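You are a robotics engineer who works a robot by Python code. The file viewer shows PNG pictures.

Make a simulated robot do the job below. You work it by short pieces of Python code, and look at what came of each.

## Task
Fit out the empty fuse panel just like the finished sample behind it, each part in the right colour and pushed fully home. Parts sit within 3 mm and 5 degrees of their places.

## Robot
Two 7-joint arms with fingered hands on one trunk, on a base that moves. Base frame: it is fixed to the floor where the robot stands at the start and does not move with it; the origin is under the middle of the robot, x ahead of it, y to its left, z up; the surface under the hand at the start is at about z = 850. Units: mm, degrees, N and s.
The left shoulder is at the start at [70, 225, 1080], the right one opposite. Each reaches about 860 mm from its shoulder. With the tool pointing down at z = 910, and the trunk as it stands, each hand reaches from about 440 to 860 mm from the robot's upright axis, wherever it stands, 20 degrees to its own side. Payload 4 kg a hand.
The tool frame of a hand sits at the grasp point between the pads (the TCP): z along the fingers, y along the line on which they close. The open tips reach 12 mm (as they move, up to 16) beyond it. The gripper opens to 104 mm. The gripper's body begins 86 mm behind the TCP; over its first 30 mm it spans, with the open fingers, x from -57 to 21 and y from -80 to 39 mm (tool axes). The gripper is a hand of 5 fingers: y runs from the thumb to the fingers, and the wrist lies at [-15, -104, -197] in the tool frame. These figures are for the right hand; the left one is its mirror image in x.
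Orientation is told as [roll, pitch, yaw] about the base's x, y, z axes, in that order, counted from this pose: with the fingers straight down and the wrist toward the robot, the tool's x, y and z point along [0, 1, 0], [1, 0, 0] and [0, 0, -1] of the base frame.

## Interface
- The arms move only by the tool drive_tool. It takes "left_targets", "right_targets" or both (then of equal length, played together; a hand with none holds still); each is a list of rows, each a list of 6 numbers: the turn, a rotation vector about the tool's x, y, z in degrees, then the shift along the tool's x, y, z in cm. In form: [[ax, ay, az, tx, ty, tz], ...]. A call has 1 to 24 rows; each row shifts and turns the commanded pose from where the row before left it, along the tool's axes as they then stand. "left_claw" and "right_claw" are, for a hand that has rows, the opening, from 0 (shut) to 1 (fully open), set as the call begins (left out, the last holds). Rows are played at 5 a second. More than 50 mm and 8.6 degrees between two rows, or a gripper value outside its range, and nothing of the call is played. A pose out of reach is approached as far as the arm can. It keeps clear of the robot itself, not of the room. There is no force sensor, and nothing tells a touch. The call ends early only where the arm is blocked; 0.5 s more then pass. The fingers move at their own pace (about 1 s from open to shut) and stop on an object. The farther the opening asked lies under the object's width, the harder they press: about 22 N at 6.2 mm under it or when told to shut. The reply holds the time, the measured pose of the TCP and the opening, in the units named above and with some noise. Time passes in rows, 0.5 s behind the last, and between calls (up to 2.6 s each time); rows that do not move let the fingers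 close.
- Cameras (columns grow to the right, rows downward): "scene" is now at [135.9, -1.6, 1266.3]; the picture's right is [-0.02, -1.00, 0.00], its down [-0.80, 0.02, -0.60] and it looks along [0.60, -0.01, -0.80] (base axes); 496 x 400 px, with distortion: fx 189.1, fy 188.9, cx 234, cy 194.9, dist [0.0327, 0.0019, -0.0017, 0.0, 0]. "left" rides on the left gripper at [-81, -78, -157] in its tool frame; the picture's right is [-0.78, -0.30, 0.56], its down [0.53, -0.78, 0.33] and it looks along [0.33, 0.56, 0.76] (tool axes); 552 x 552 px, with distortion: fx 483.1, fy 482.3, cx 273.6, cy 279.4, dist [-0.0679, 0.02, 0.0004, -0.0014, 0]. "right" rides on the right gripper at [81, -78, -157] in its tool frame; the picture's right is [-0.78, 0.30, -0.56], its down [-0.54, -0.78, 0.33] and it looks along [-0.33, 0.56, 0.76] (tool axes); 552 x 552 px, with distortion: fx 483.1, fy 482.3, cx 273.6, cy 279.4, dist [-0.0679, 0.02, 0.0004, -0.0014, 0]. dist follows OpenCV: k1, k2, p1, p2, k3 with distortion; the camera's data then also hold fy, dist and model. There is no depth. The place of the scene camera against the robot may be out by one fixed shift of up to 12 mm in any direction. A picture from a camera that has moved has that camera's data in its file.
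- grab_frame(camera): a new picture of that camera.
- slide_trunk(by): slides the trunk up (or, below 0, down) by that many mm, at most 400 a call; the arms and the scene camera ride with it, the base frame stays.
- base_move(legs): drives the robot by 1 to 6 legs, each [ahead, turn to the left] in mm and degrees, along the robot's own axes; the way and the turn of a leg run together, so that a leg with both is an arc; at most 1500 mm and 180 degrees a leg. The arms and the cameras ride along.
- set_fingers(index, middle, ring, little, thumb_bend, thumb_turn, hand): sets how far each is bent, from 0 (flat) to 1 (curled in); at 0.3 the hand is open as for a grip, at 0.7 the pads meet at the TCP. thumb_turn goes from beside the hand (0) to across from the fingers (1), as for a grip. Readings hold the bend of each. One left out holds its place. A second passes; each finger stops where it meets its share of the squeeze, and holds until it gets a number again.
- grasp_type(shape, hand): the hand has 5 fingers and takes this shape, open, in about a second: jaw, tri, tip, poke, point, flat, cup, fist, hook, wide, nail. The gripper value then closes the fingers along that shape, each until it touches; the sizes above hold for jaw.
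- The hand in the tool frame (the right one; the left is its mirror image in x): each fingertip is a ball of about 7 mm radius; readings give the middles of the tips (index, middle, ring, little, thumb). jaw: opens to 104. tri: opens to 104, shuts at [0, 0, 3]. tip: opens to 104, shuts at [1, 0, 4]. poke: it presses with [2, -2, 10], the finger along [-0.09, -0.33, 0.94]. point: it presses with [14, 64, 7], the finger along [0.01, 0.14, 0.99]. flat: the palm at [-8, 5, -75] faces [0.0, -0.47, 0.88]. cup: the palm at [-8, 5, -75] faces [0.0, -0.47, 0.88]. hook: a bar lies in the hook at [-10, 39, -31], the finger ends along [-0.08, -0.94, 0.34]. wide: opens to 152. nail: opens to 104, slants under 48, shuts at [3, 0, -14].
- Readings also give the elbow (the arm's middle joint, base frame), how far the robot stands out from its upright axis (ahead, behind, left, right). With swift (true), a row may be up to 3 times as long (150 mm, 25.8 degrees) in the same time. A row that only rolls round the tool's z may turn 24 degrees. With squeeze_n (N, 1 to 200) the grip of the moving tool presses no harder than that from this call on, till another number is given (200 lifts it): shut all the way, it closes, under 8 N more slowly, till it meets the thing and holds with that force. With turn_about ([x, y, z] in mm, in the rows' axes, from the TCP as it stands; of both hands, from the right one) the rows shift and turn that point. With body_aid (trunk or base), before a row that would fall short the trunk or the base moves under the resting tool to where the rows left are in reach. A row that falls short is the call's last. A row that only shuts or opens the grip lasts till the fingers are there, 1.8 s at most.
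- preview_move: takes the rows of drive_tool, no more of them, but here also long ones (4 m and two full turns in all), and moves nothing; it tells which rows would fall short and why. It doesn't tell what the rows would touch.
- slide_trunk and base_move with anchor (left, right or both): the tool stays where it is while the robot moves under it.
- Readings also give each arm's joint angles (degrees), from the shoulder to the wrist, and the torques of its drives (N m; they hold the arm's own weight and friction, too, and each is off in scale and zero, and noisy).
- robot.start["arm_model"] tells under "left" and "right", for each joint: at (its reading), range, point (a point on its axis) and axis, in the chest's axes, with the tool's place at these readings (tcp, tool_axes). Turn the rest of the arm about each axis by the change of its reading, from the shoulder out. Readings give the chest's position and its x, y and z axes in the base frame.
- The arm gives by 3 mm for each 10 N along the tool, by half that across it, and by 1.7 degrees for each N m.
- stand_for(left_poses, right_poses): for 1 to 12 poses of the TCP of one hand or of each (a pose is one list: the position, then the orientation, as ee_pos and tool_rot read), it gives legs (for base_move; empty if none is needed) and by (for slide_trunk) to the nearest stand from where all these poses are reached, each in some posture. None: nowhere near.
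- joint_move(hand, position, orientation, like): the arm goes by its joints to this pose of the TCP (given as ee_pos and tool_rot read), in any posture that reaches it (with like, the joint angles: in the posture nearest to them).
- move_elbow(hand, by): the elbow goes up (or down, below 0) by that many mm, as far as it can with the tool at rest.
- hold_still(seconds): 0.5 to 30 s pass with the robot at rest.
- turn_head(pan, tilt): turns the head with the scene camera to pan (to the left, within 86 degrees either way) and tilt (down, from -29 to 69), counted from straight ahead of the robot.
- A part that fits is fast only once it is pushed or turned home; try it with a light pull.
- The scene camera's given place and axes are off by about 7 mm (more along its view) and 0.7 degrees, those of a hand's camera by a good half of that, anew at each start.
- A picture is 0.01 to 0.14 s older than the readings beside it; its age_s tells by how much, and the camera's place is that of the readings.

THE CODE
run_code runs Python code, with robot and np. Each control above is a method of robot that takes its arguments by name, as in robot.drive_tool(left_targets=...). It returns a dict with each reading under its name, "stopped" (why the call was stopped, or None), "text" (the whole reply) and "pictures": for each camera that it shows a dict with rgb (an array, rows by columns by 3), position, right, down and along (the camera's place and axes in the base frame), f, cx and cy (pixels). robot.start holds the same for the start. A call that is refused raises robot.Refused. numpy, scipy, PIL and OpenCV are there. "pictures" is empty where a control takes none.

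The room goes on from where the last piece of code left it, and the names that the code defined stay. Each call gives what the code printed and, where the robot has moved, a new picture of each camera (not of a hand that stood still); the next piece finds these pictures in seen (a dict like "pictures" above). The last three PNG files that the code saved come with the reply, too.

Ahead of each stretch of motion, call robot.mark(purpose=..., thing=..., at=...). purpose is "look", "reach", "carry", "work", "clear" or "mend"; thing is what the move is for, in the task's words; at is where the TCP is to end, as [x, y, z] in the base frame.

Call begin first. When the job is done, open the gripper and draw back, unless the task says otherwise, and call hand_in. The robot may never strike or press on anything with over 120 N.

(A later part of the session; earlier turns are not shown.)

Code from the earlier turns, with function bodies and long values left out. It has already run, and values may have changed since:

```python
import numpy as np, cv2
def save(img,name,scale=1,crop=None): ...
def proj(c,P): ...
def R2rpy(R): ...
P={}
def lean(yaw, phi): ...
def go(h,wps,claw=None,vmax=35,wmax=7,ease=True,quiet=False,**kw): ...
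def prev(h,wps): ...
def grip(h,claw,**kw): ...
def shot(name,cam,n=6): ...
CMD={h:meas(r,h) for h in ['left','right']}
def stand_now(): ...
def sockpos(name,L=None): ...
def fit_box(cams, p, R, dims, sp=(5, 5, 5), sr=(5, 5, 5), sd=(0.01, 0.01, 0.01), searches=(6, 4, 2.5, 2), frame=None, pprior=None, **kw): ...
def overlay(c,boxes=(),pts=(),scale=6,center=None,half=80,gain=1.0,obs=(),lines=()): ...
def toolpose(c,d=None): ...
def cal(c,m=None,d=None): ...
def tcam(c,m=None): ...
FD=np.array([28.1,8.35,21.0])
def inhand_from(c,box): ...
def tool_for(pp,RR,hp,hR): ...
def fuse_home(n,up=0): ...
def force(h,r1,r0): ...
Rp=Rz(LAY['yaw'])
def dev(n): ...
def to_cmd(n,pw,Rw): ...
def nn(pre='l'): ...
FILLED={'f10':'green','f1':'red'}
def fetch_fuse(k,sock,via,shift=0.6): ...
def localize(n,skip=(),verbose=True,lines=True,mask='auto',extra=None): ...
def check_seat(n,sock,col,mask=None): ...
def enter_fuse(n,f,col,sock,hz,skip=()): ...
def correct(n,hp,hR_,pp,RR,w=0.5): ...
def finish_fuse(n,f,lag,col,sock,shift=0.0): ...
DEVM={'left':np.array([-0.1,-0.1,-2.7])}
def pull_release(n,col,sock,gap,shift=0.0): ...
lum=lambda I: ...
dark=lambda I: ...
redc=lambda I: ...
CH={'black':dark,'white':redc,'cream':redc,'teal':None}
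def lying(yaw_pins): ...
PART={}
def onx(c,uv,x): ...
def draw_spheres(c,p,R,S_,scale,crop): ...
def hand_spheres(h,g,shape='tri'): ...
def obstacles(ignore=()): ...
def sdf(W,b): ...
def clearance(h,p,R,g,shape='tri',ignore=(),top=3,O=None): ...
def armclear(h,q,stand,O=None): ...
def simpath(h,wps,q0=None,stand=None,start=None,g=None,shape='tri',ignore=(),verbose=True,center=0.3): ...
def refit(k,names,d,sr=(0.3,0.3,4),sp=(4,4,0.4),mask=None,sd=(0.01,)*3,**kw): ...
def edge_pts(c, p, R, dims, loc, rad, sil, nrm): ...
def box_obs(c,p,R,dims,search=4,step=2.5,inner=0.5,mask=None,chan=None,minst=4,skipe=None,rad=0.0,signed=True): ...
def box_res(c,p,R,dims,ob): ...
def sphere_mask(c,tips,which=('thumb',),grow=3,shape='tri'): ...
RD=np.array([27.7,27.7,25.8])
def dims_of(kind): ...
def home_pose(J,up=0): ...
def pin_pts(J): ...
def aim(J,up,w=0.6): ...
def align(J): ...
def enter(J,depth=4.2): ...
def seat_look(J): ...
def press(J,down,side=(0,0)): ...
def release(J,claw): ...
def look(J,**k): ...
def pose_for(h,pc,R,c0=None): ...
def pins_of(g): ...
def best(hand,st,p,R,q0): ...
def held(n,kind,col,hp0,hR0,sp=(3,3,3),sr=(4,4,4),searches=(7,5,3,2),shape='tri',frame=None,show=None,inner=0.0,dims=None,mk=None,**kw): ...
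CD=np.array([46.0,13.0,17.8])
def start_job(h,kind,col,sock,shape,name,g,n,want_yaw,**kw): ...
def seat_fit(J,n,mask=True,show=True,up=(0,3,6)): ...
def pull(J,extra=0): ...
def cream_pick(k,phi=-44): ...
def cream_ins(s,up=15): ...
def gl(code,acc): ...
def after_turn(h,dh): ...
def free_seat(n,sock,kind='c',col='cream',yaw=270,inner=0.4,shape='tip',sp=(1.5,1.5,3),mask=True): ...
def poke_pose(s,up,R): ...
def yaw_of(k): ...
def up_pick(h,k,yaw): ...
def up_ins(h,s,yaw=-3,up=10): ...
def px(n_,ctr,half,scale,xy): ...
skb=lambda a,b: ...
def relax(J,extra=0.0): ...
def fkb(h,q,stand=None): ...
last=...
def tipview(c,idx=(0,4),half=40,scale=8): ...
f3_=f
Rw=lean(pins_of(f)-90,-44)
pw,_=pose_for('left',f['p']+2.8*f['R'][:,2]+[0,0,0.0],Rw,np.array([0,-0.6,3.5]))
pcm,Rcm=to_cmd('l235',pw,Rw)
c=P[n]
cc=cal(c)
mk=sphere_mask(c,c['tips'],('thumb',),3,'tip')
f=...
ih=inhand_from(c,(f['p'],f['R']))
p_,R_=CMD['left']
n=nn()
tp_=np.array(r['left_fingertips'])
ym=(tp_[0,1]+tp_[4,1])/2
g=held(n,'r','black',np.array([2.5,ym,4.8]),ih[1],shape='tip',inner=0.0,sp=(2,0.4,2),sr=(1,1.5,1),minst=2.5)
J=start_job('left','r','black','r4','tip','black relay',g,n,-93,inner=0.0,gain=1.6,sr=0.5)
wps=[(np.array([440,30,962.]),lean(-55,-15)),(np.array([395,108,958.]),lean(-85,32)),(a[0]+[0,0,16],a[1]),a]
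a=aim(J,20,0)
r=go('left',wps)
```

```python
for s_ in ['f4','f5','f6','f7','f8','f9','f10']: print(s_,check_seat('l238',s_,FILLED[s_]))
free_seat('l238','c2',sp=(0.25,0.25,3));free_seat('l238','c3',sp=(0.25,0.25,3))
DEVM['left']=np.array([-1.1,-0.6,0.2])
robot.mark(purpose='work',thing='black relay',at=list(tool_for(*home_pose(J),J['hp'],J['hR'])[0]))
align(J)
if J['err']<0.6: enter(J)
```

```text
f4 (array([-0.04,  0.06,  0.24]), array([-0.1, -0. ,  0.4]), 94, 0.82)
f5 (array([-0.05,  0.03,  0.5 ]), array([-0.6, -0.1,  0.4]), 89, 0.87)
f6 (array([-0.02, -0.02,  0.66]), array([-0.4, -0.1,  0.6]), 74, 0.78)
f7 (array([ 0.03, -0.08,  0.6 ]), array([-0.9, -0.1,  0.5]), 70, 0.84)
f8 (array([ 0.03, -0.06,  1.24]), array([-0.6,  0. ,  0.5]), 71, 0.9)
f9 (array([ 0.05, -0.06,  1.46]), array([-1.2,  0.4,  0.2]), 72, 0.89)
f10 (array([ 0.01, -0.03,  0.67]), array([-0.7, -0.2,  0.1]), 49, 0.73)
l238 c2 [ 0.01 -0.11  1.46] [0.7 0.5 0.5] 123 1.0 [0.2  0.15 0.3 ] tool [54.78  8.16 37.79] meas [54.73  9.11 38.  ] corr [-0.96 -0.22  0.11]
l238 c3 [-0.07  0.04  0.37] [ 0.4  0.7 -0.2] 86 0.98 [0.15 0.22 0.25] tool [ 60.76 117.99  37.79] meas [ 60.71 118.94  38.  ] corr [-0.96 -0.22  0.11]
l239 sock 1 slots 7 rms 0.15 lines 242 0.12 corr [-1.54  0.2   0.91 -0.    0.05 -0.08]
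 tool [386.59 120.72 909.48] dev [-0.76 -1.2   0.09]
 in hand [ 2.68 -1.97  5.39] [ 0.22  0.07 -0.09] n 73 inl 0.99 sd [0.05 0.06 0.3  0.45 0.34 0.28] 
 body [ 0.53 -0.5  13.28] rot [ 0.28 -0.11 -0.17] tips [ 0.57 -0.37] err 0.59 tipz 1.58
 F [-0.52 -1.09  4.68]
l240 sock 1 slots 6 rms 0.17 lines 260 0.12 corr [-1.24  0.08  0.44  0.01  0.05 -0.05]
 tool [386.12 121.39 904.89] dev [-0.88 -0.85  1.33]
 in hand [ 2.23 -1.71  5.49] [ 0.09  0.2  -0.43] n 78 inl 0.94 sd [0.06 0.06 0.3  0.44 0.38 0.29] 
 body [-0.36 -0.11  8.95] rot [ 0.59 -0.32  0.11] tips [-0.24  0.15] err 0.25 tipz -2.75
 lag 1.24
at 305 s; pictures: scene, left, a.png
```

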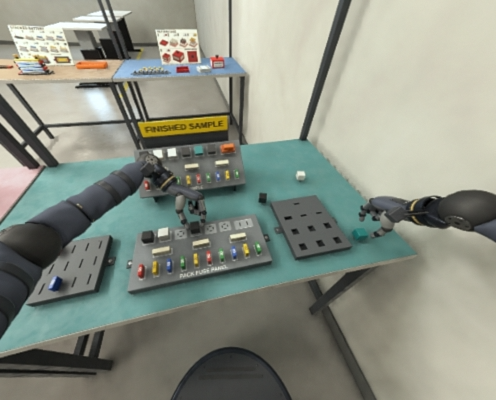

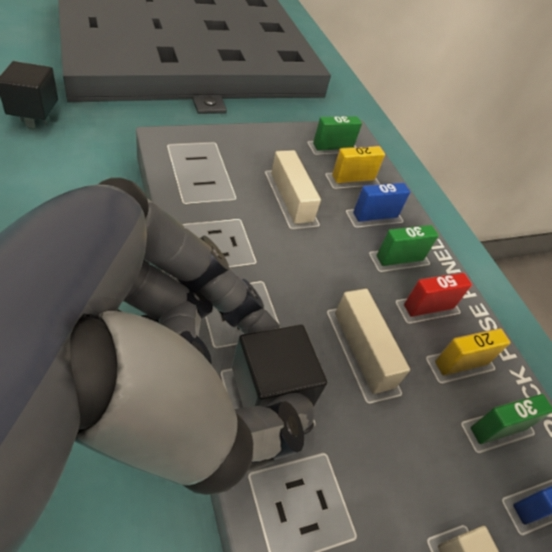

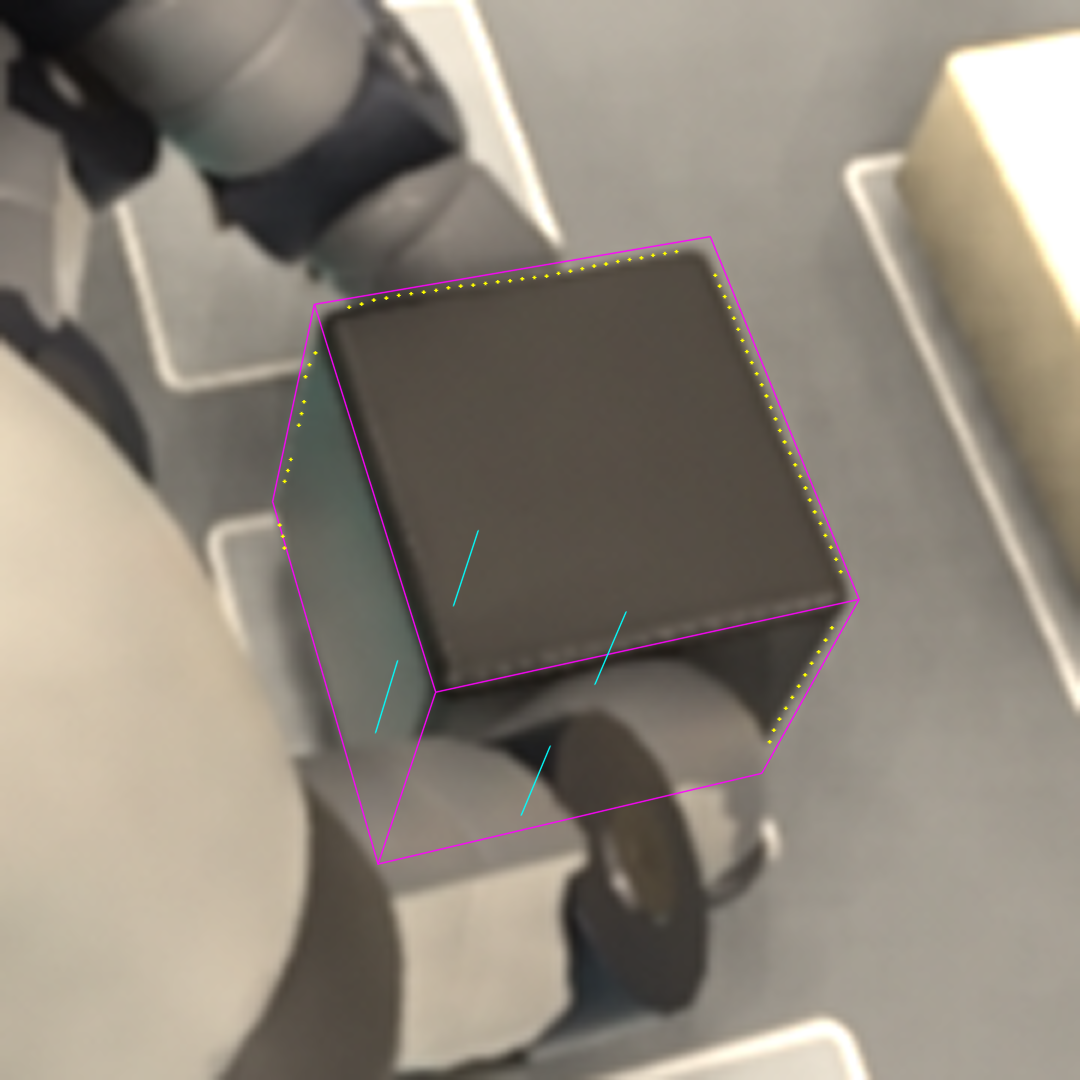

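```python
press(J,24.5)
print(J['gap'],J['F'])
def light_pull(J,extra=0.0,lift=4.0):
    h=J['h'];p0,Rc=CMD[h];J['zt']=toolpose(P[J['n']])[0][2]-J['z0']+extra;g0=J['gap']
    r=go(h,[(np.r_[p0[:2],J['zt']+lift],Rc)],vmax=9,ease=False,quiet=True);print(' pull F',force(h,r,J['rfree'])[0])
    seat_look(J);print(' gap',round(g0,2),'->',round(J['gap'],2));return J['gap']-g0
```

```text
F [-1.14 -0.27 32.91] open 23.0
l241 sock 1 slots 6 rms 0.13 lines 295 0.12 corr [-1.34  0.31  0.83 -0.05  0.04 -0.06]
 tool [388.32 120.64 892.27] dev [ 1.31 -1.6  13.2 ]
 seat [0.24 0.1  0.33] [ 0.42 -0.4   0.84] 92 0.98 in hand [-1.79 -2.55  3.83]
0.3329143111599251 [-1.14 -0.27 32.91]
at 307 s; pictures: scene, left, a.png
```

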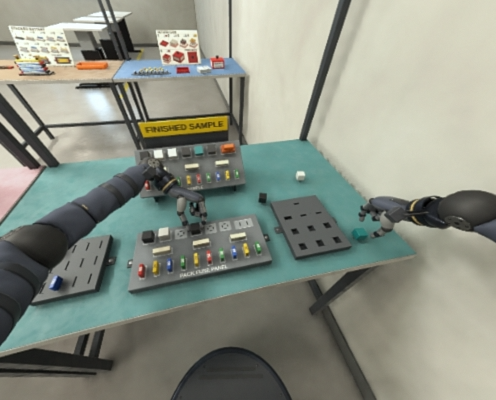

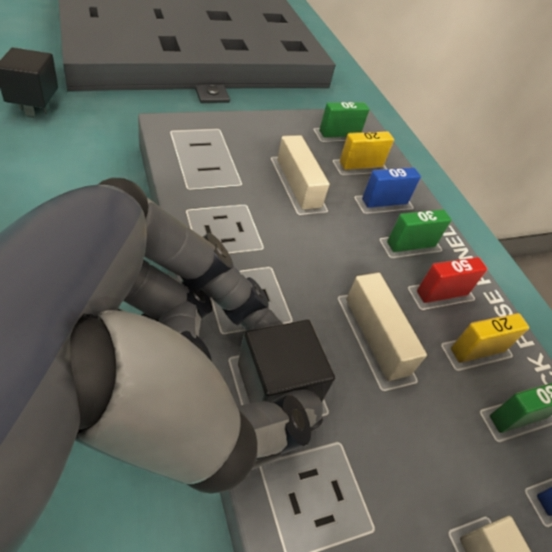

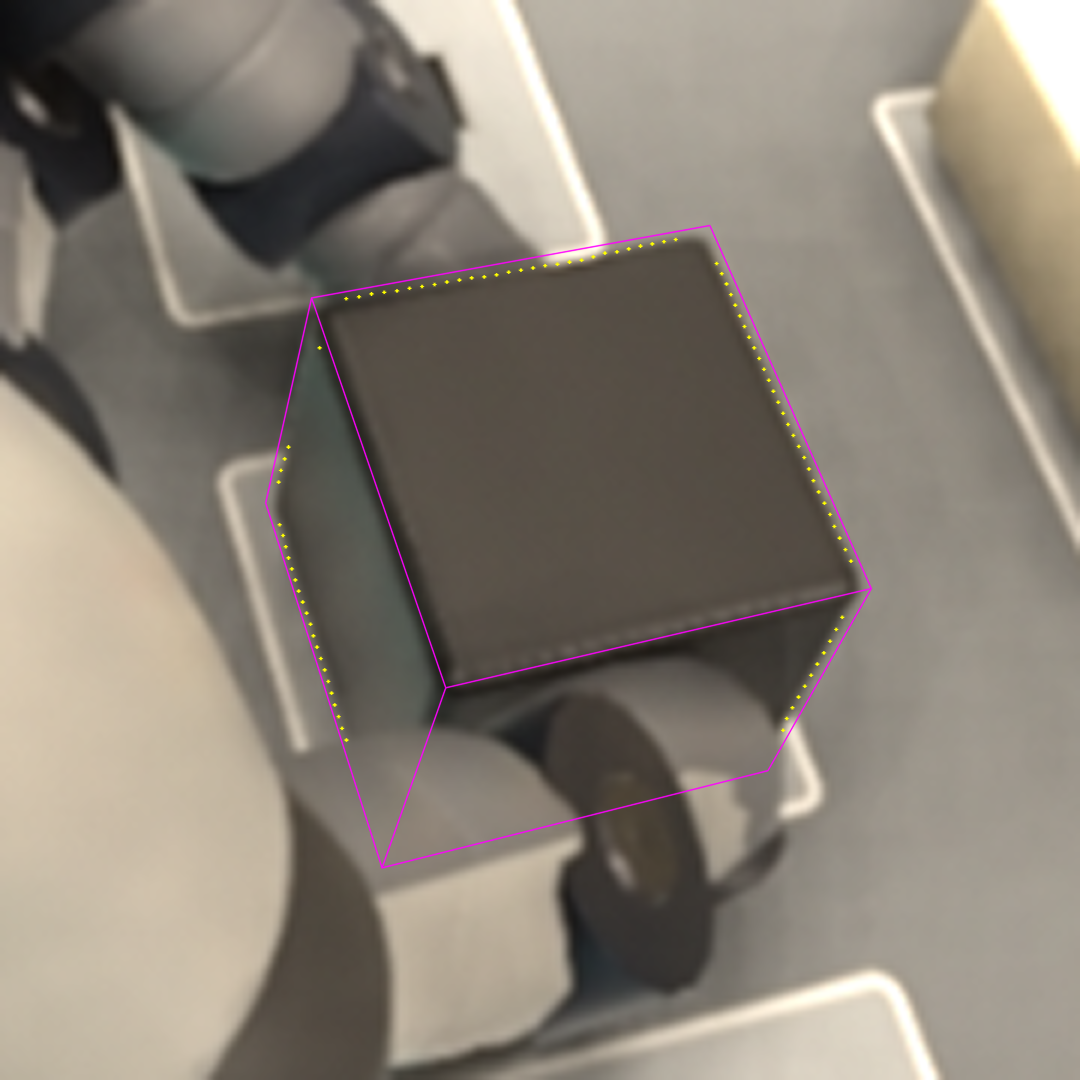

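```python
dg=light_pull(J,0.0,5.2)
if dg<0.45:
    J['zt']+=0.6
    via=release(J,0.37)
    p_,R_=CMD['left']
    r=go('left',[via])
    n=nn();shot(n,'left');localize(n,tuple(FILLED))
    free_seat(n,'r4','r','black',J['yaw'],0.0,sp=(0.25,0.25,3))
    for s_ in ('c2','c3'): free_seat(n,s_,sp=(0.25,0.25,3))
    print(FILLED)
```

```text
pull F [ 1.72  2.   -3.37]
l242 sock 1 slots 6 rms 0.14 lines 290 0.1 corr [-1.93 -0.61  0.07  0.01 -0.05  0.  ]
 tool [387.21 121.01 895.8 ] dev [ 0.2  -1.23 -1.57]
 seat [0.27 0.08 0.47] [ 0.44 -0.32  0.89] 91 0.97 in hand [ 1.48 -2.24  5.38]
 gap 0.33 -> 0.47
t=309.4 left pos [387.7 121.5 918.3] rot [-45.7, -0.7, -92.5] dev [ 0.7 -0.7 -0.5] rdev [-0.1 -0.1  0. ] open 39.2 q [62.0, 29.7, -64.1, 64.0, 120.3, -91.4, -33.3] elb [307.2, 419.0, 1060.0] chestz 1190.7 stopped None
l243 sock 1 slots 6 rms 0.12 lines 274 0.11 corr [-0.49 -0.26  0.69  0.04 -0.01  0.02]
l243 r4 [ 0.61 -0.55  2.39] [ 3.   2.4 -0.6] 55 0.89 [0.16 0.21 0.43] tool [ 2.18 -2.74 41.74] meas [ 3.5  -1.77 40.7 ] corr [-0.49 -0.26  0.69]
l243 c2 [ 0.   -0.09  1.43] [0.5 0.6 0.6] 120 0.98 [0.2  0.16 0.31] tool [55.82  7.34 41.74] meas [57.13  8.31 40.7 ] corr [-0.49 -0.26  0.69]
l243 c3 [-0.09  0.04  0.27] [ 0.5  0.7 -0.2] 85 0.98 [0.15 0.22 0.25] tool [ 61.8  117.17  41.74] meas [ 63.11 118.14  40.7 ] corr [-0.49 -0.26  0.69]
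{'f10': 'green', 'f1': 'red', 'f2': 'yellow', 'f3': 'blue', 'f4': 'green', 'f5': 'yellow', 'f6': 'red', 'f7': 'green', 'f8': 'blue', 'f9': 'yellow', 'r1': 'black', 'c1': 'cream', 'c2': 'cream', 'c3': 'cream', 'r2': 'white', 'r4': 'black'}
at 309 s; pictures: scene, left, a.png
```

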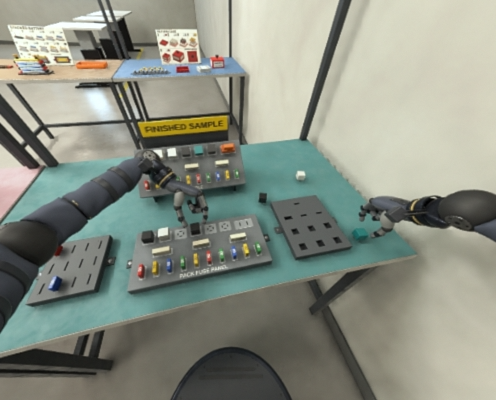

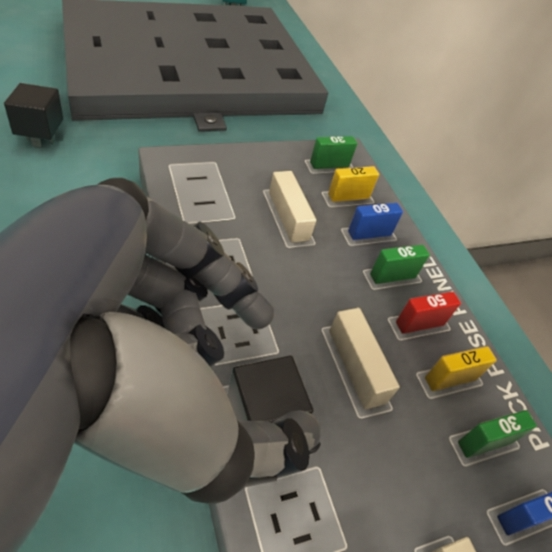

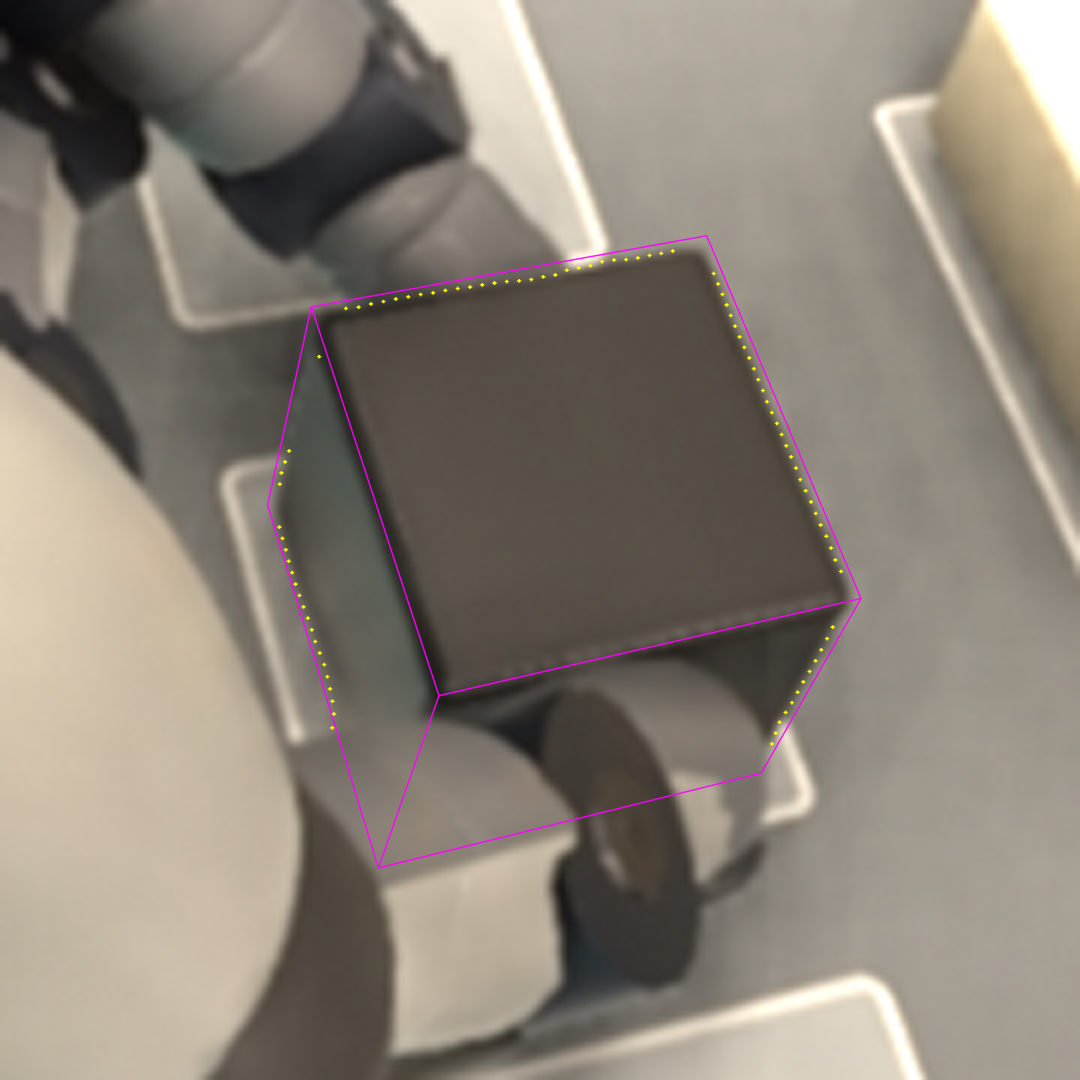

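```python
cc=cal(P['l243'])
bx=[(*home_pose(dict(kind='r',sock='r4',yaw=0)),RD),(*home_pose(dict(kind='c',sock='c2',yaw=90)),CD)]
save(overlay(cc,bx,center=(315,375),half=100,scale=6,gain=1.3),'a.png')
for n_ in ('l196','l197','l205','l216','l241'):
    row=[]
    for i in range(1,11):
        s_='f%d'%i;uv=proj(cal(P[n_]),[fuse_home(s_)[0]])[0]
        if (uv>25).all() and (uv<520).all():
            q=check_seat(n_,s_,FILLED[s_]);row.append('%s %.2f'%(s_,q[0][2]))
    print(n_,row)
stq=stand_now();qL=np.array(last['left_joint angles'])
def tip_on(s,h,yaw,ph=0,up=0): return pose_for('left',sockpos(s)+[0,0,h+7.3+up],lean(yaw,ph),np.array([0,-0.5,3.5]))
for yw in (-93,-70,-50): print('c2',yw,[best('left',stq,*tip_on('c2',17.8,yw,ph),np.array([60,50,-65,120,70,-70,20.])) for ph in (0,15)])
for yw in (-30,-20,-10): print('f8',yw,[best('left',stq,*tip_on(s_,21,yw,ph),np.array([60,40,-65,120,40,-90,70.])) for s_ in ('f8','f9') for ph in (0,12)])
```

```text
l196 ['f1 0.06', 'f2 -0.18', 'f3 0.35', 'f4 0.44', 'f5 0.38', 'f6 0.76', 'f7 0.66', 'f8 1.27', 'f9 1.60', 'f10 0.86']
l197 ['f2 -0.43', 'f3 0.34', 'f4 0.49', 'f5 0.46', 'f6 0.68', 'f7 0.62', 'f8 1.28', 'f9 1.31', 'f10 0.47']
l205 ['f4 -0.20', 'f5 0.21', 'f6 0.38', 'f7 0.45', 'f8 1.12', 'f9 1.40', 'f10 0.56']
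l216 ['f7 0.06', 'f8 0.92', 'f9 1.14', 'f10 0.72']
l241 ['f5 0.51', 'f6 0.60', 'f7 0.51', 'f8 1.21', 'f9 1.43', 'f10 0.64']
c2 -93 [(27, 107), (38, 104)]
c2 -70 [(19, 107), (27, 107)]
c2 -50 [(14, 107), (19, 107)]
f8 -30 [(16, 107), (13, 107), (19, 107), (18, 107)]
f8 -20 [(13, 107), (13, 107), (13, 107), (18, 107)]
f8 -10 [(15, 107), (14, 107), (9, 107), (13, 107)]
at 309 s; pictures: a.png
```

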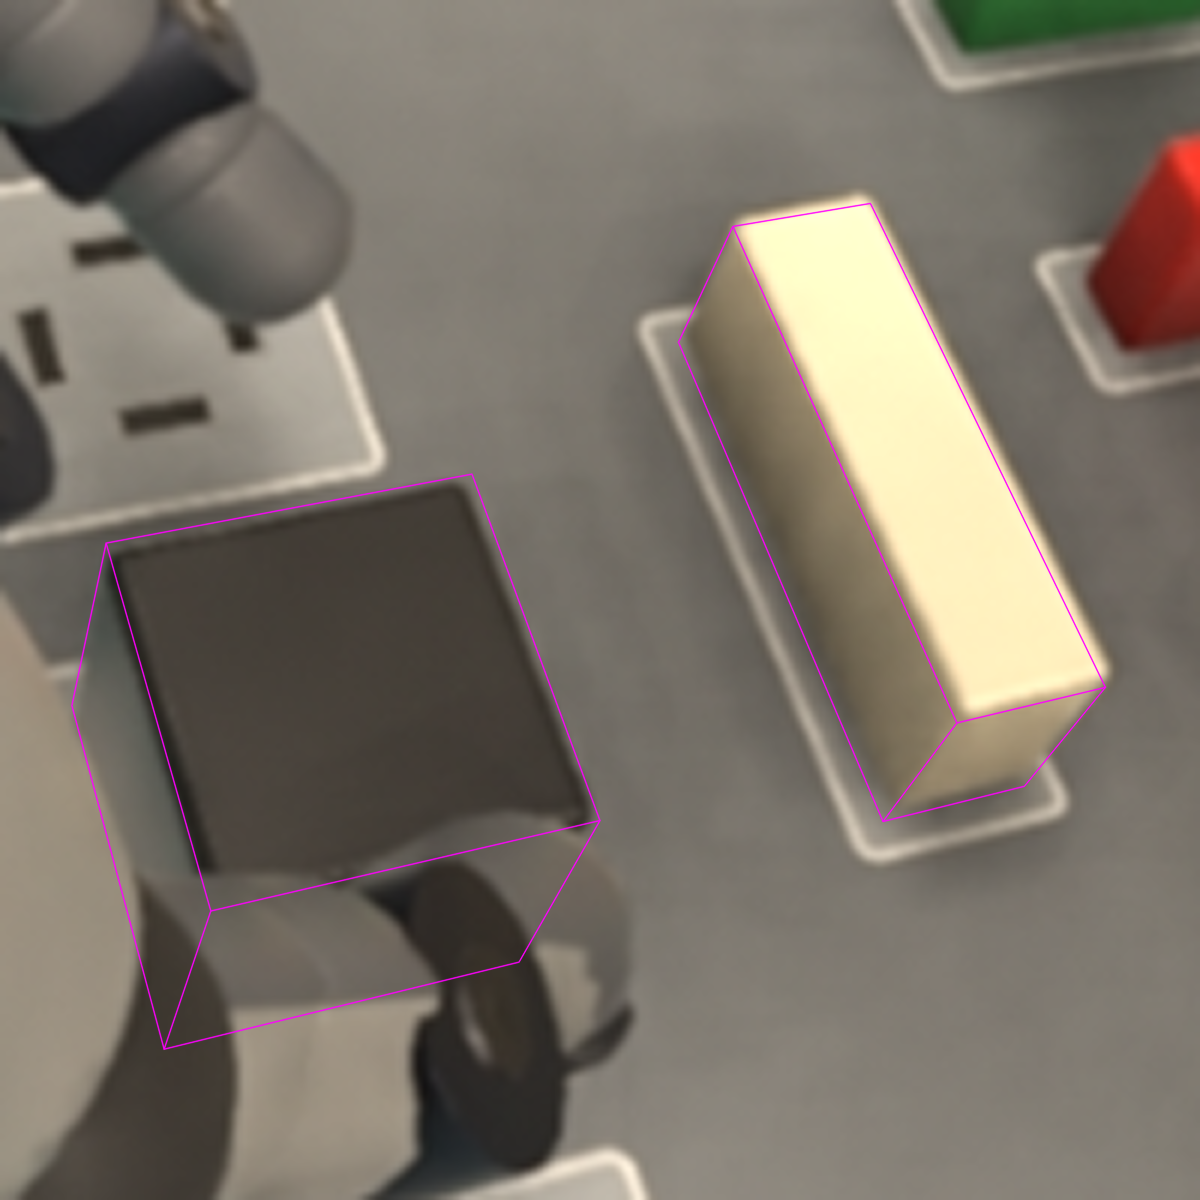

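```python
a=tip_on('c2',18.8,-85,6,5)
wps=[(np.array([355,117,928.]),lean(-89,24)),(a[0]+[1.0,0.5,0],a[1])]
simpath('left',wps,g=0.0,shape='tip')
robot.mark(purpose='work',thing='cream part',at=list(tip_on('c2',17.8,-85,6)[0]))
r=go('left',wps,claw=0.0,squeeze_n=15,vmax=25)
rfree=r
n=nn();shot(n,'left');localize(n,tuple(FILLED));dev(n)
def tips_at(n):
    p,R=toolpose(P[n]);t=np.array(P[n]['tips']);return p+R@t[0],p+R@t[4]
print([ (t-sockpos('c2'))@Rp for t in tips_at(n)])
```

```text
err 0.0 margin 31 q [ 61.  42. -65.  96. 106. -72. -23.] elb [ 286.  487. 1074.] cam 103
  err 0.0 margin 28 q [ 60.  48. -69. 116.  82. -60.  -8.] elb [ 270.  517. 1080.] cam 107
  hand (5.5, 'c2', 'index0') arm (67.9, 'srelays')
t=311.5 left pos [332.3 111.8 911.3] rot [-6.2, -0.2, -85.2] dev [ 0.3 -1.4 -0.9] rdev [-0.2  0.2 -0.2] open 0.0 q [59.9, 47.9, -68.8, 115.3, 82.8, -60.4, -8.8] elb [270.8, 515.1, 1077.2] chestz 1188.2 stopped None
l244 sock 0 slots 3 rms 0.15 lines 167 0.08 corr [ 0.06 -0.46  0.73 -0.06 -0.03  0.01]
 tool [332.32 111.08 911.78] dev [ 0.34 -2.14 -0.4 ]
[array([-1.65, -4.74, 30.18]), array([ 0.07,  4.7 , 31.82])]
at 312 s; pictures: scene, left
```

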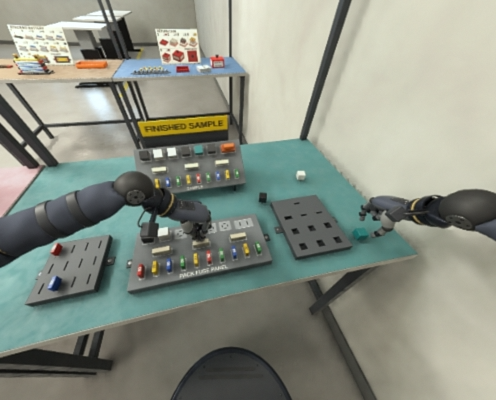

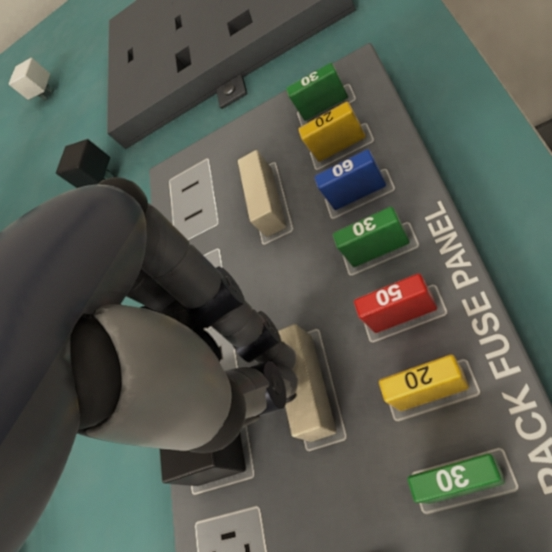

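```python
free_seat('l244','c2',sp=(0.25,0.25,3))
p_,R_=CMD['left']
r=go('left',[(p_+[0.5,0,-20.0],R_)],vmax=7,ease=False)
print('F',force('left',r,rfree)[0],r['left_fingertips'])
n=nn();shot(n,'left');localize(n,tuple(FILLED));dev(n)
print([ (t-sockpos('c2'))@Rp for t in tips_at(n)])
g=free_seat(n,'c2',sp=(0.25,0.25,3))
save(overlay(cal(P[n]),[(*home_pose(dict(kind='c',sock='c2',yaw=90)),CD)],half=90,scale=6,gain=1.3,obs=g['obs']),'a.png')
```

```text
l244 c2 [0.26 0.13 1.44] [-0.2  0.3  0.8] 101 0.96 [0.17 0.18 0.39] tool [ 1.75 -2.1  34.18] meas [ 1.73 -1.39 33.7 ] corr [ 0.06 -0.46  0.73]
t=312.8 left pos [332.2 110.2 905.7] rot [-5.6, -0.3, -85.2] dev [-0.3 -3.  13.5] rdev [-0.3 -0.4 -0.2] open 0.0 q [59.2, 47.5, -69.1, 114.5, 81.9, -59.9, -9.5] elb [269.8, 515.1, 1073.0] chestz 1190.0 stopped None
F [-3.36  3.13 25.52] [[-1.4, 3.3, 3.9], [8.2, -2.7, -54.9], [25.5, -4.7, -62.9], [35.7, -6.9, -68.0], [1.5, -5.0, 3.4]]
l245 sock 0 slots 3 rms 0.17 lines 165 0.1 corr [-0.07  0.88 -0.37 -0.01 -0.01 -0.01]
 tool [332.83 111.01 905.52] dev [ 0.35 -2.21 13.34]
[array([ 1.07, -5.58, 24.2 ]), array([ 2.84,  3.05, 24.37])]
l245 c2 [ 0.19  0.1  -0.26] [-0.3  0.2  0.7] 102 0.97 [0.17 0.17 0.37] tool [ 2.26 -2.17 27.92] meas [ 1.63 -2.99 28.1 ] corr [-0.07  0.88 -0.37]
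at 313 s; pictures: scene, left, a.png
```

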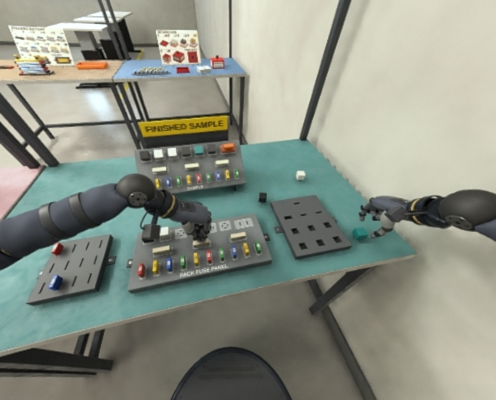

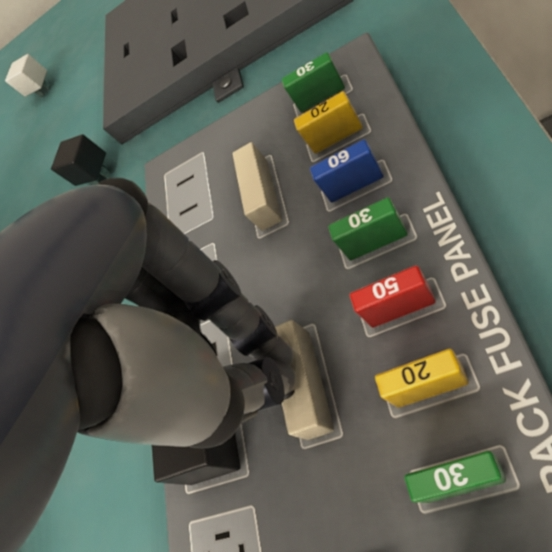

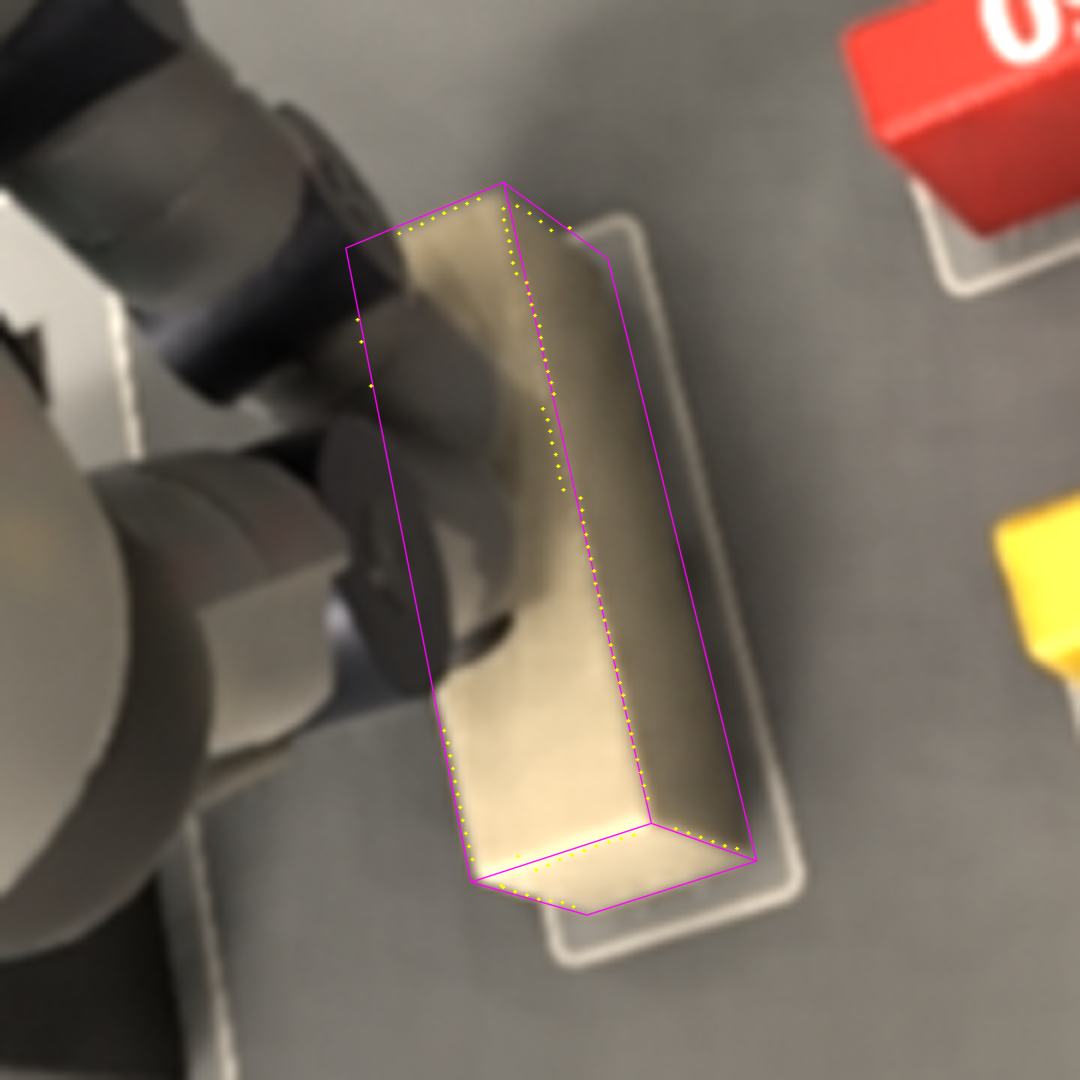

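```python
for n_ in ('l244','l245'):
    free_seat(n_,'c3',sp=(0.25,0.25,3))
    print([ '%s %.2f'%(s_,check_seat(n_,s_,FILLED[s_])[0][2]) for s_ in ('f4','f5','f6','f7','f8','f9','f10')])
p_,R_=CMD['left']
a=tip_on('f8',22,-20,4,5)
wps=[(np.r_[p_[:2],922.],R_),(np.array([295,55,930.]),lean(-38,4)),(a[0]+[0.3,1.5,0],a[1])]
simpath('left',wps[1:],start=wps[0],g=0.0,shape='tip')
robot.mark(purpose='work',thing='blue fuse',at=list(tip_on('f8',21,-20,4)[0]))
r=go('left',wps,vmax=25)
rfree=r
n=nn();shot(n,'left');localize(n,tuple(FILLED));dev(n)
print([ (t-sockpos('f8'))@Rp for t in tips_at(n)])
print([ '%s %.2f'%(s_,check_seat(n,s_,FILLED[s_])[0][2]) for s_ in ('f9','f10')]);free_seat(n,'c3',sp=(0.25,0.25,3))
```

```text
l244 c3 [-0.07 -0.03  0.18] [ 0.1 -0.2  0.3] 88 0.99 [0.13 0.24 0.26] tool [  7.73 107.73  34.18] meas [  7.71 108.44  33.7 ] corr [ 0.06 -0.46  0.73]
['f4 1.56', 'f5 0.38', 'f6 0.41', 'f7 0.43', 'f8 1.12', 'f9 1.49', 'f10 0.66']
l245 c3 [-0.11 -0.05  0.17] [0.1 0.1 0.3] 90 0.99 [0.13 0.23 0.25] tool [  8.24 107.66  27.92] meas [  7.61 106.84  28.1 ] corr [-0.07  0.88 -0.37]
['f4 0.03', 'f5 0.35', 'f6 0.42', 'f7 0.44', 'f8 1.15', 'f9 1.48', 'f10 0.54']
  err 0.0 margin 13 q [ 59.  33. -73. 131.  37. -87.  65.] elb [ 292.  436. 1049.] cam 107
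  err 0.0 margin 12 q [  57.   21.  -77.  128.   27. -103.   84.] elb [ 294.  372. 1024.] cam 107
  hand (5.4, 'f8', 'index0') arm (56.2, 'rack')
t=315.7 left pos [279.8  28.  914.7] rot [-4.0, 0.2, -19.8] dev [ 1.1 -2.  -0.7] rdev [0.1 0.2 0.2] open 0.0 q [55.2, 20.0, -75.5, 127.9, 25.4, -104.8, 82.9] elb [290.1, 366.2, 1010.5] chestz 1190.0 stopped None
l246 sock 1 slots 2 rms 0.06 lines 150 0.11 corr [ 0.48  0.87  0.17  0.01 -0.03  0.08]
 tool [279.87  28.46 915.01] dev [ 1.19 -1.49 -0.38]
[array([-0.38, -2.69, 35.55]), array([ 3.78,  7.81, 35.87])]
['f9 2.31', 'f10 1.08']
l246 c3 [0.01 0.11 0.1 ] [-0.3  0.1 -0.2] 102 0.94 [0.24 0.13 0.31] tool [-44.72  25.11  37.41] meas [-44.79  24.64  37.1 ] corr [0.48 0.87 0.17]
at 316 s; pictures: scene, left
```

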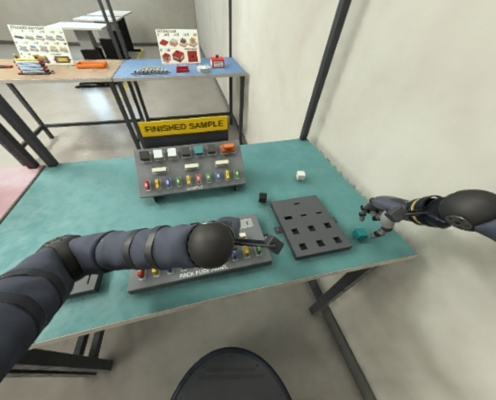

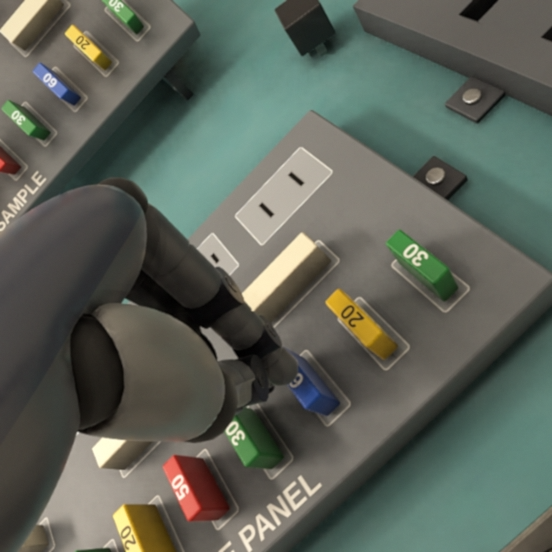

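```python
print(last['left_fingertips'],last['left_bend'],P['l244']['tips'][0],P['l244']['tips'][4])
cc=cal(P['l246'])
save(overlay(cc,[(*fuse_home(s_),FD) for s_ in ('f8','f9','f10')],center=(345,330),half=125,scale=5,gain=1.3),'a.png')
save(tipview(P['l246']),'b.png')
```

```text
[[-3.3, -1.5, 2.1], [8.2, -2.7, -54.9], [26.0, -6.1, -62.5], [35.8, -7.5, -67.0], [7.9, -0.5, 1.0]] [0.72, 0.98, 0.99, 1.0, 0.7, 1.0] [-3.4  2.2  4.4] [-0.6 -6.9  2.4]
at 316 s; pictures: a.png, b.png
```

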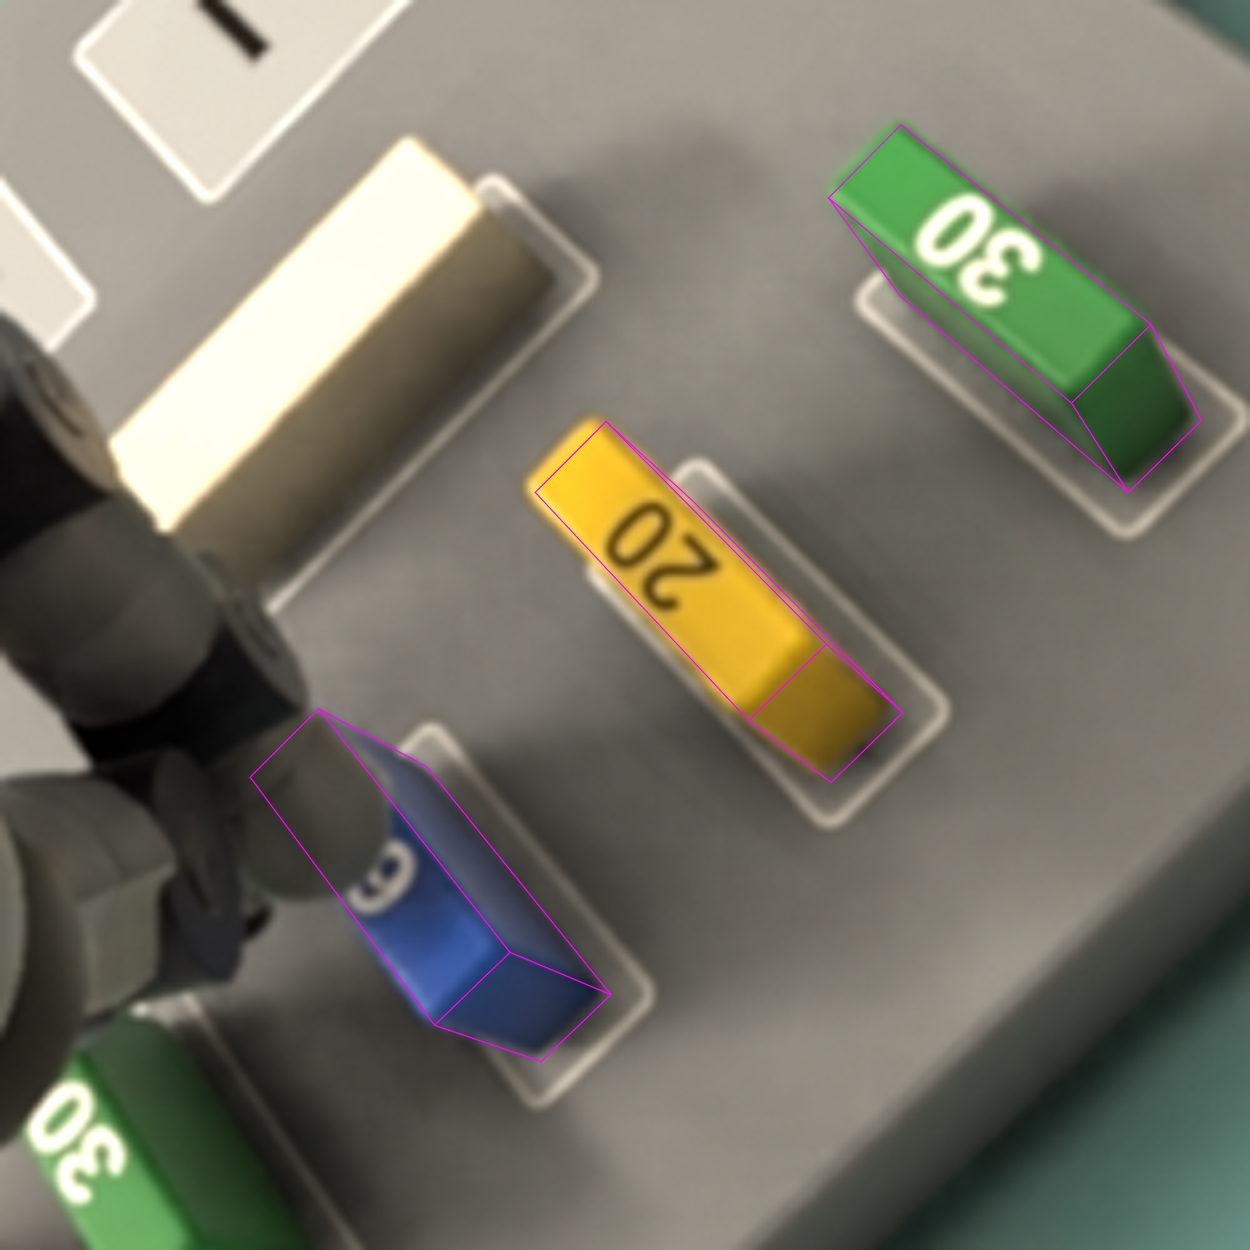

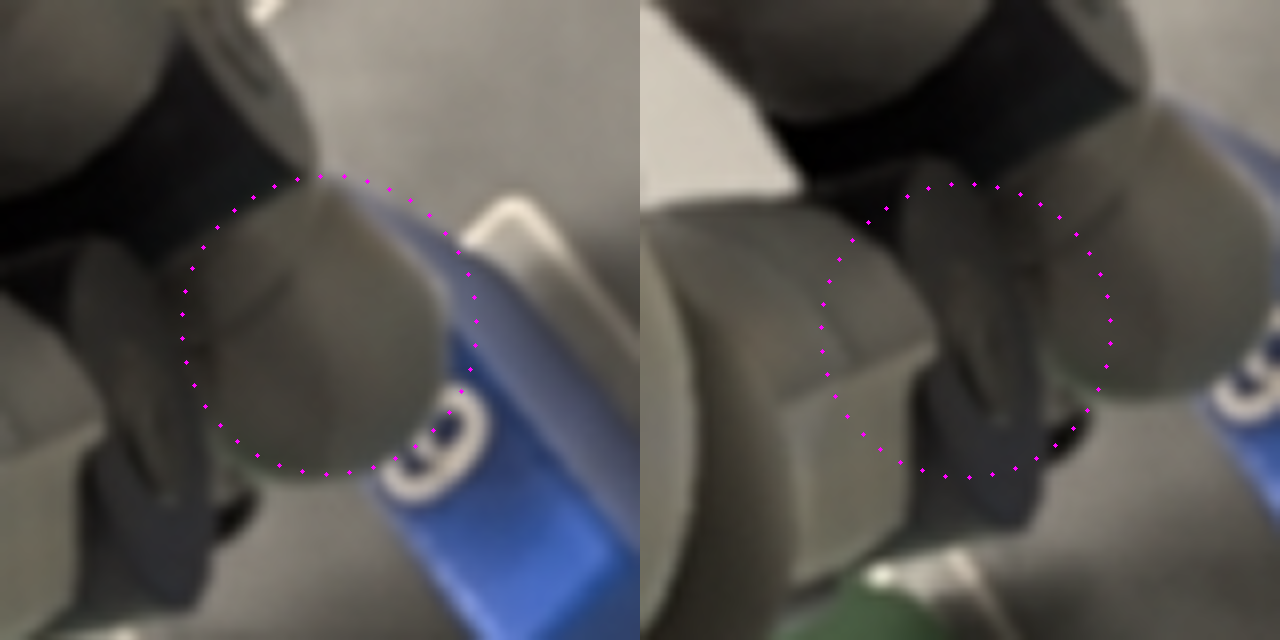

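```python
p_,R_=CMD['left']
r=go('left',[(p_+[-0.8,0,-2.0],lean(-17,4))],claw=0.045,squeeze_n=200,vmax=7,ease=False)
rfree=r
n=nn();shot(n,'left');localize(n,tuple(FILLED));dev(n)
tt=[(t-sockpos('f8'))@Rp for t in tips_at(n)];print(tt,r['left_fingertips'][0],r['left_fingertips'][4])
```

```text
t=316.4 left pos [278.8  28.8 912.8] rot [-4.0, 0.1, -17.1] dev [ 0.9 -1.2 -0.6] rdev [ 0.   0.1 -0.1] open 3.7 q [54.7, 19.1, -75.7, 127.6, 24.3, -106.7, 84.8] elb [289.2, 365.7, 1011.1] chestz 1190.0 stopped None
l247 sock 1 slots 2 rms 0.09 lines 147 0.1 corr [ 0.55 -0.5  -0.27  0.02  0.04 -0.05]
 tool [279.15  28.2  913.17] dev [ 1.27 -1.76 -0.22]
[array([-1.78, -2.25, 35.37]), array([ 1.67,  7.  , 35.29])] [-2.8, -2.5, 0.4] [7.0, -1.4, -0.2]
at 316 s; pictures: scene, left
```

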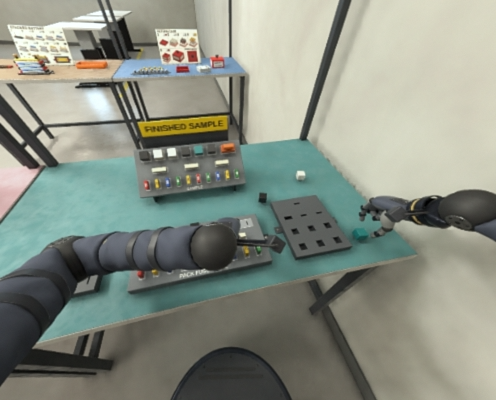

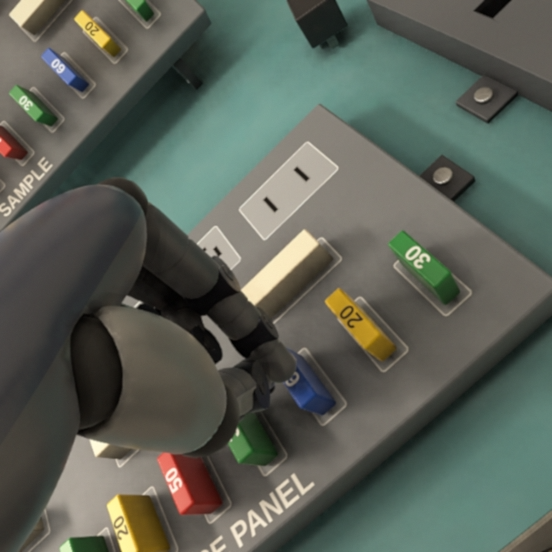

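```python
robot.mark(purpose='mend',thing='blue fuse',at=list(CMD['left'][0]))
r=grip('left',0.2);print(r['left_fingertips'][0],r['left_fingertips'][4])
p_,R_=CMD['left']
robot.mark(purpose='work',thing='blue fuse',at=list(tip_on('f8',21,-17,4)[0]))
r=go('left',[(p_+[-0.3,0.2,0],R_)],claw=0.06,vmax=7,ease=False)
rfree=r
n=nn();shot(n,'left');localize(n,tuple(FILLED));dev(n)
tt=[(t-sockpos('f8'))@Rp for t in tips_at(n)];print(tt,r['left_fingertips'][0],r['left_fingertips'][4])
```

```text
t=317.2 left pos [278.9  29.1 912.7] rot [-4.0, 0.1, -17.3] dev [ 1.  -0.9 -0.7] rdev [ 0.   0.1 -0.3] open 19.2 q [54.7, 19.1, -75.8, 127.5, 24.3, -106.6, 84.8] elb [289.2, 365.7, 1011.1] chestz 1190.0 stopped None
[-0.2, 17.2, 4.0] [-0.2, -19.2, 3.2]
t=318.1 left pos [278.9  29.1 912.7] rot [-4.0, 0.1, -17.3] dev [ 1.3 -1.1 -0.7] rdev [ 0.   0.1 -0.3] open 5.9 q [54.7, 19.1, -75.8, 127.5, 24.3, -106.6, 84.8] elb [289.2, 365.7, 1011.1] chestz 1190.0 stopped None
l248 sock 1 slots 2 rms 0.07 lines 150 0.13 corr [ 0.54 -0.39 -0.18  0.03  0.05  0.01]
 tool [279.29  28.53 913.13] dev [ 1.71 -1.62 -0.26]
[array([10.43, -3.8 , 31.21]), array([-9.6 ,  2.66, 32.28])] [-1.4, 9.7, 4.4] [-0.1, -11.3, 3.3]
at 318 s; pictures: scene
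```

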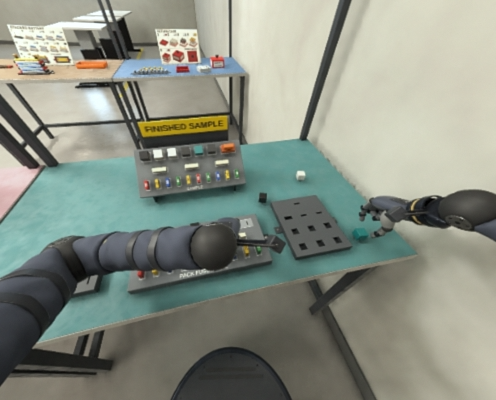

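```python
p_,R_=CMD['left'];Rk=lean(-7,4)
w1_=(p_+[0,0.6,-0.5],Rk);w2_=(p_+[0,0.6,-17],Rk)
print(prev('left',[w1_,w2_,(w2_[0]+[-4,-70,0],Rk)])['text'])
simpath('left',[w1_,w2_,(w2_[0]+[-4,-70,0],Rk)])
```

```text
Traceback (most recent call last):
  File "code153", line 3, in <module>
    print(prev('left',[w1_,w2_,(w2_[0]+[-4,-70,0],Rk)])['text'])
          ~~~~~~~~~~~~~~~~~~~~~~~~~~~~~~~~~~~~~~~~~~~~~^^^^^^^^
TypeError: string indices must be integers, not 'str'
at 318 s; pictures: scene
```

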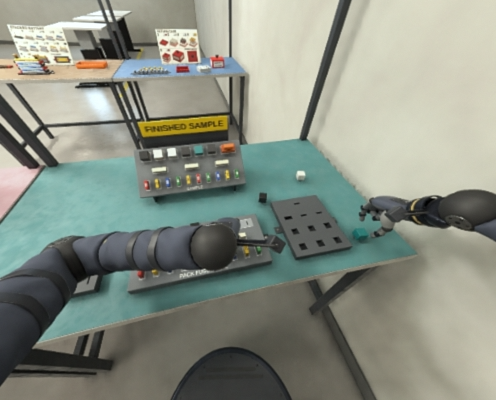

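```python
print(prev('left',[w1_,w2_,(w2_[0]+[-2,-35,0],Rk),(w2_[0]+[-4,-70,0],Rk)]))
simpath('left',[w1_,w2_,(w2_[0]+[-2,-35,0],Rk),(w2_[0]+[-4,-70,0],Rk)])
```

```text
every row is in reach
left fingertips at the last pose, as now bent (base frame): [[284.0, -43.0, 892.0], [272.0, -28.0, 942.0], [271.0, -11.0, 950.0], [271.0, 1.0, 955.0], [263.0, -40.0, 893.0]]
  err 0.0 margin 4 q [  64.   17.  -85.  126.   30. -110.  103.] elb [ 313.  345. 1049.] cam 107
  err 0.0 margin 7 q [  63.   18.  -87.  125.   28. -108.  104.] elb [ 310.  349. 1043.] cam 107
  err 0.0 margin 6 q [  63.   11.  -87.  119.   28. -108.  104.] elb [ 310.  313. 1045.] cam 107
  err 0.0 margin 7 q [  64.    6.  -87.  113.   29. -108.  104.] elb [ 306.  279. 1048.] cam 107
  hand (999,) arm (42.6, 'rack')
at 318 s; pictures: scene
```

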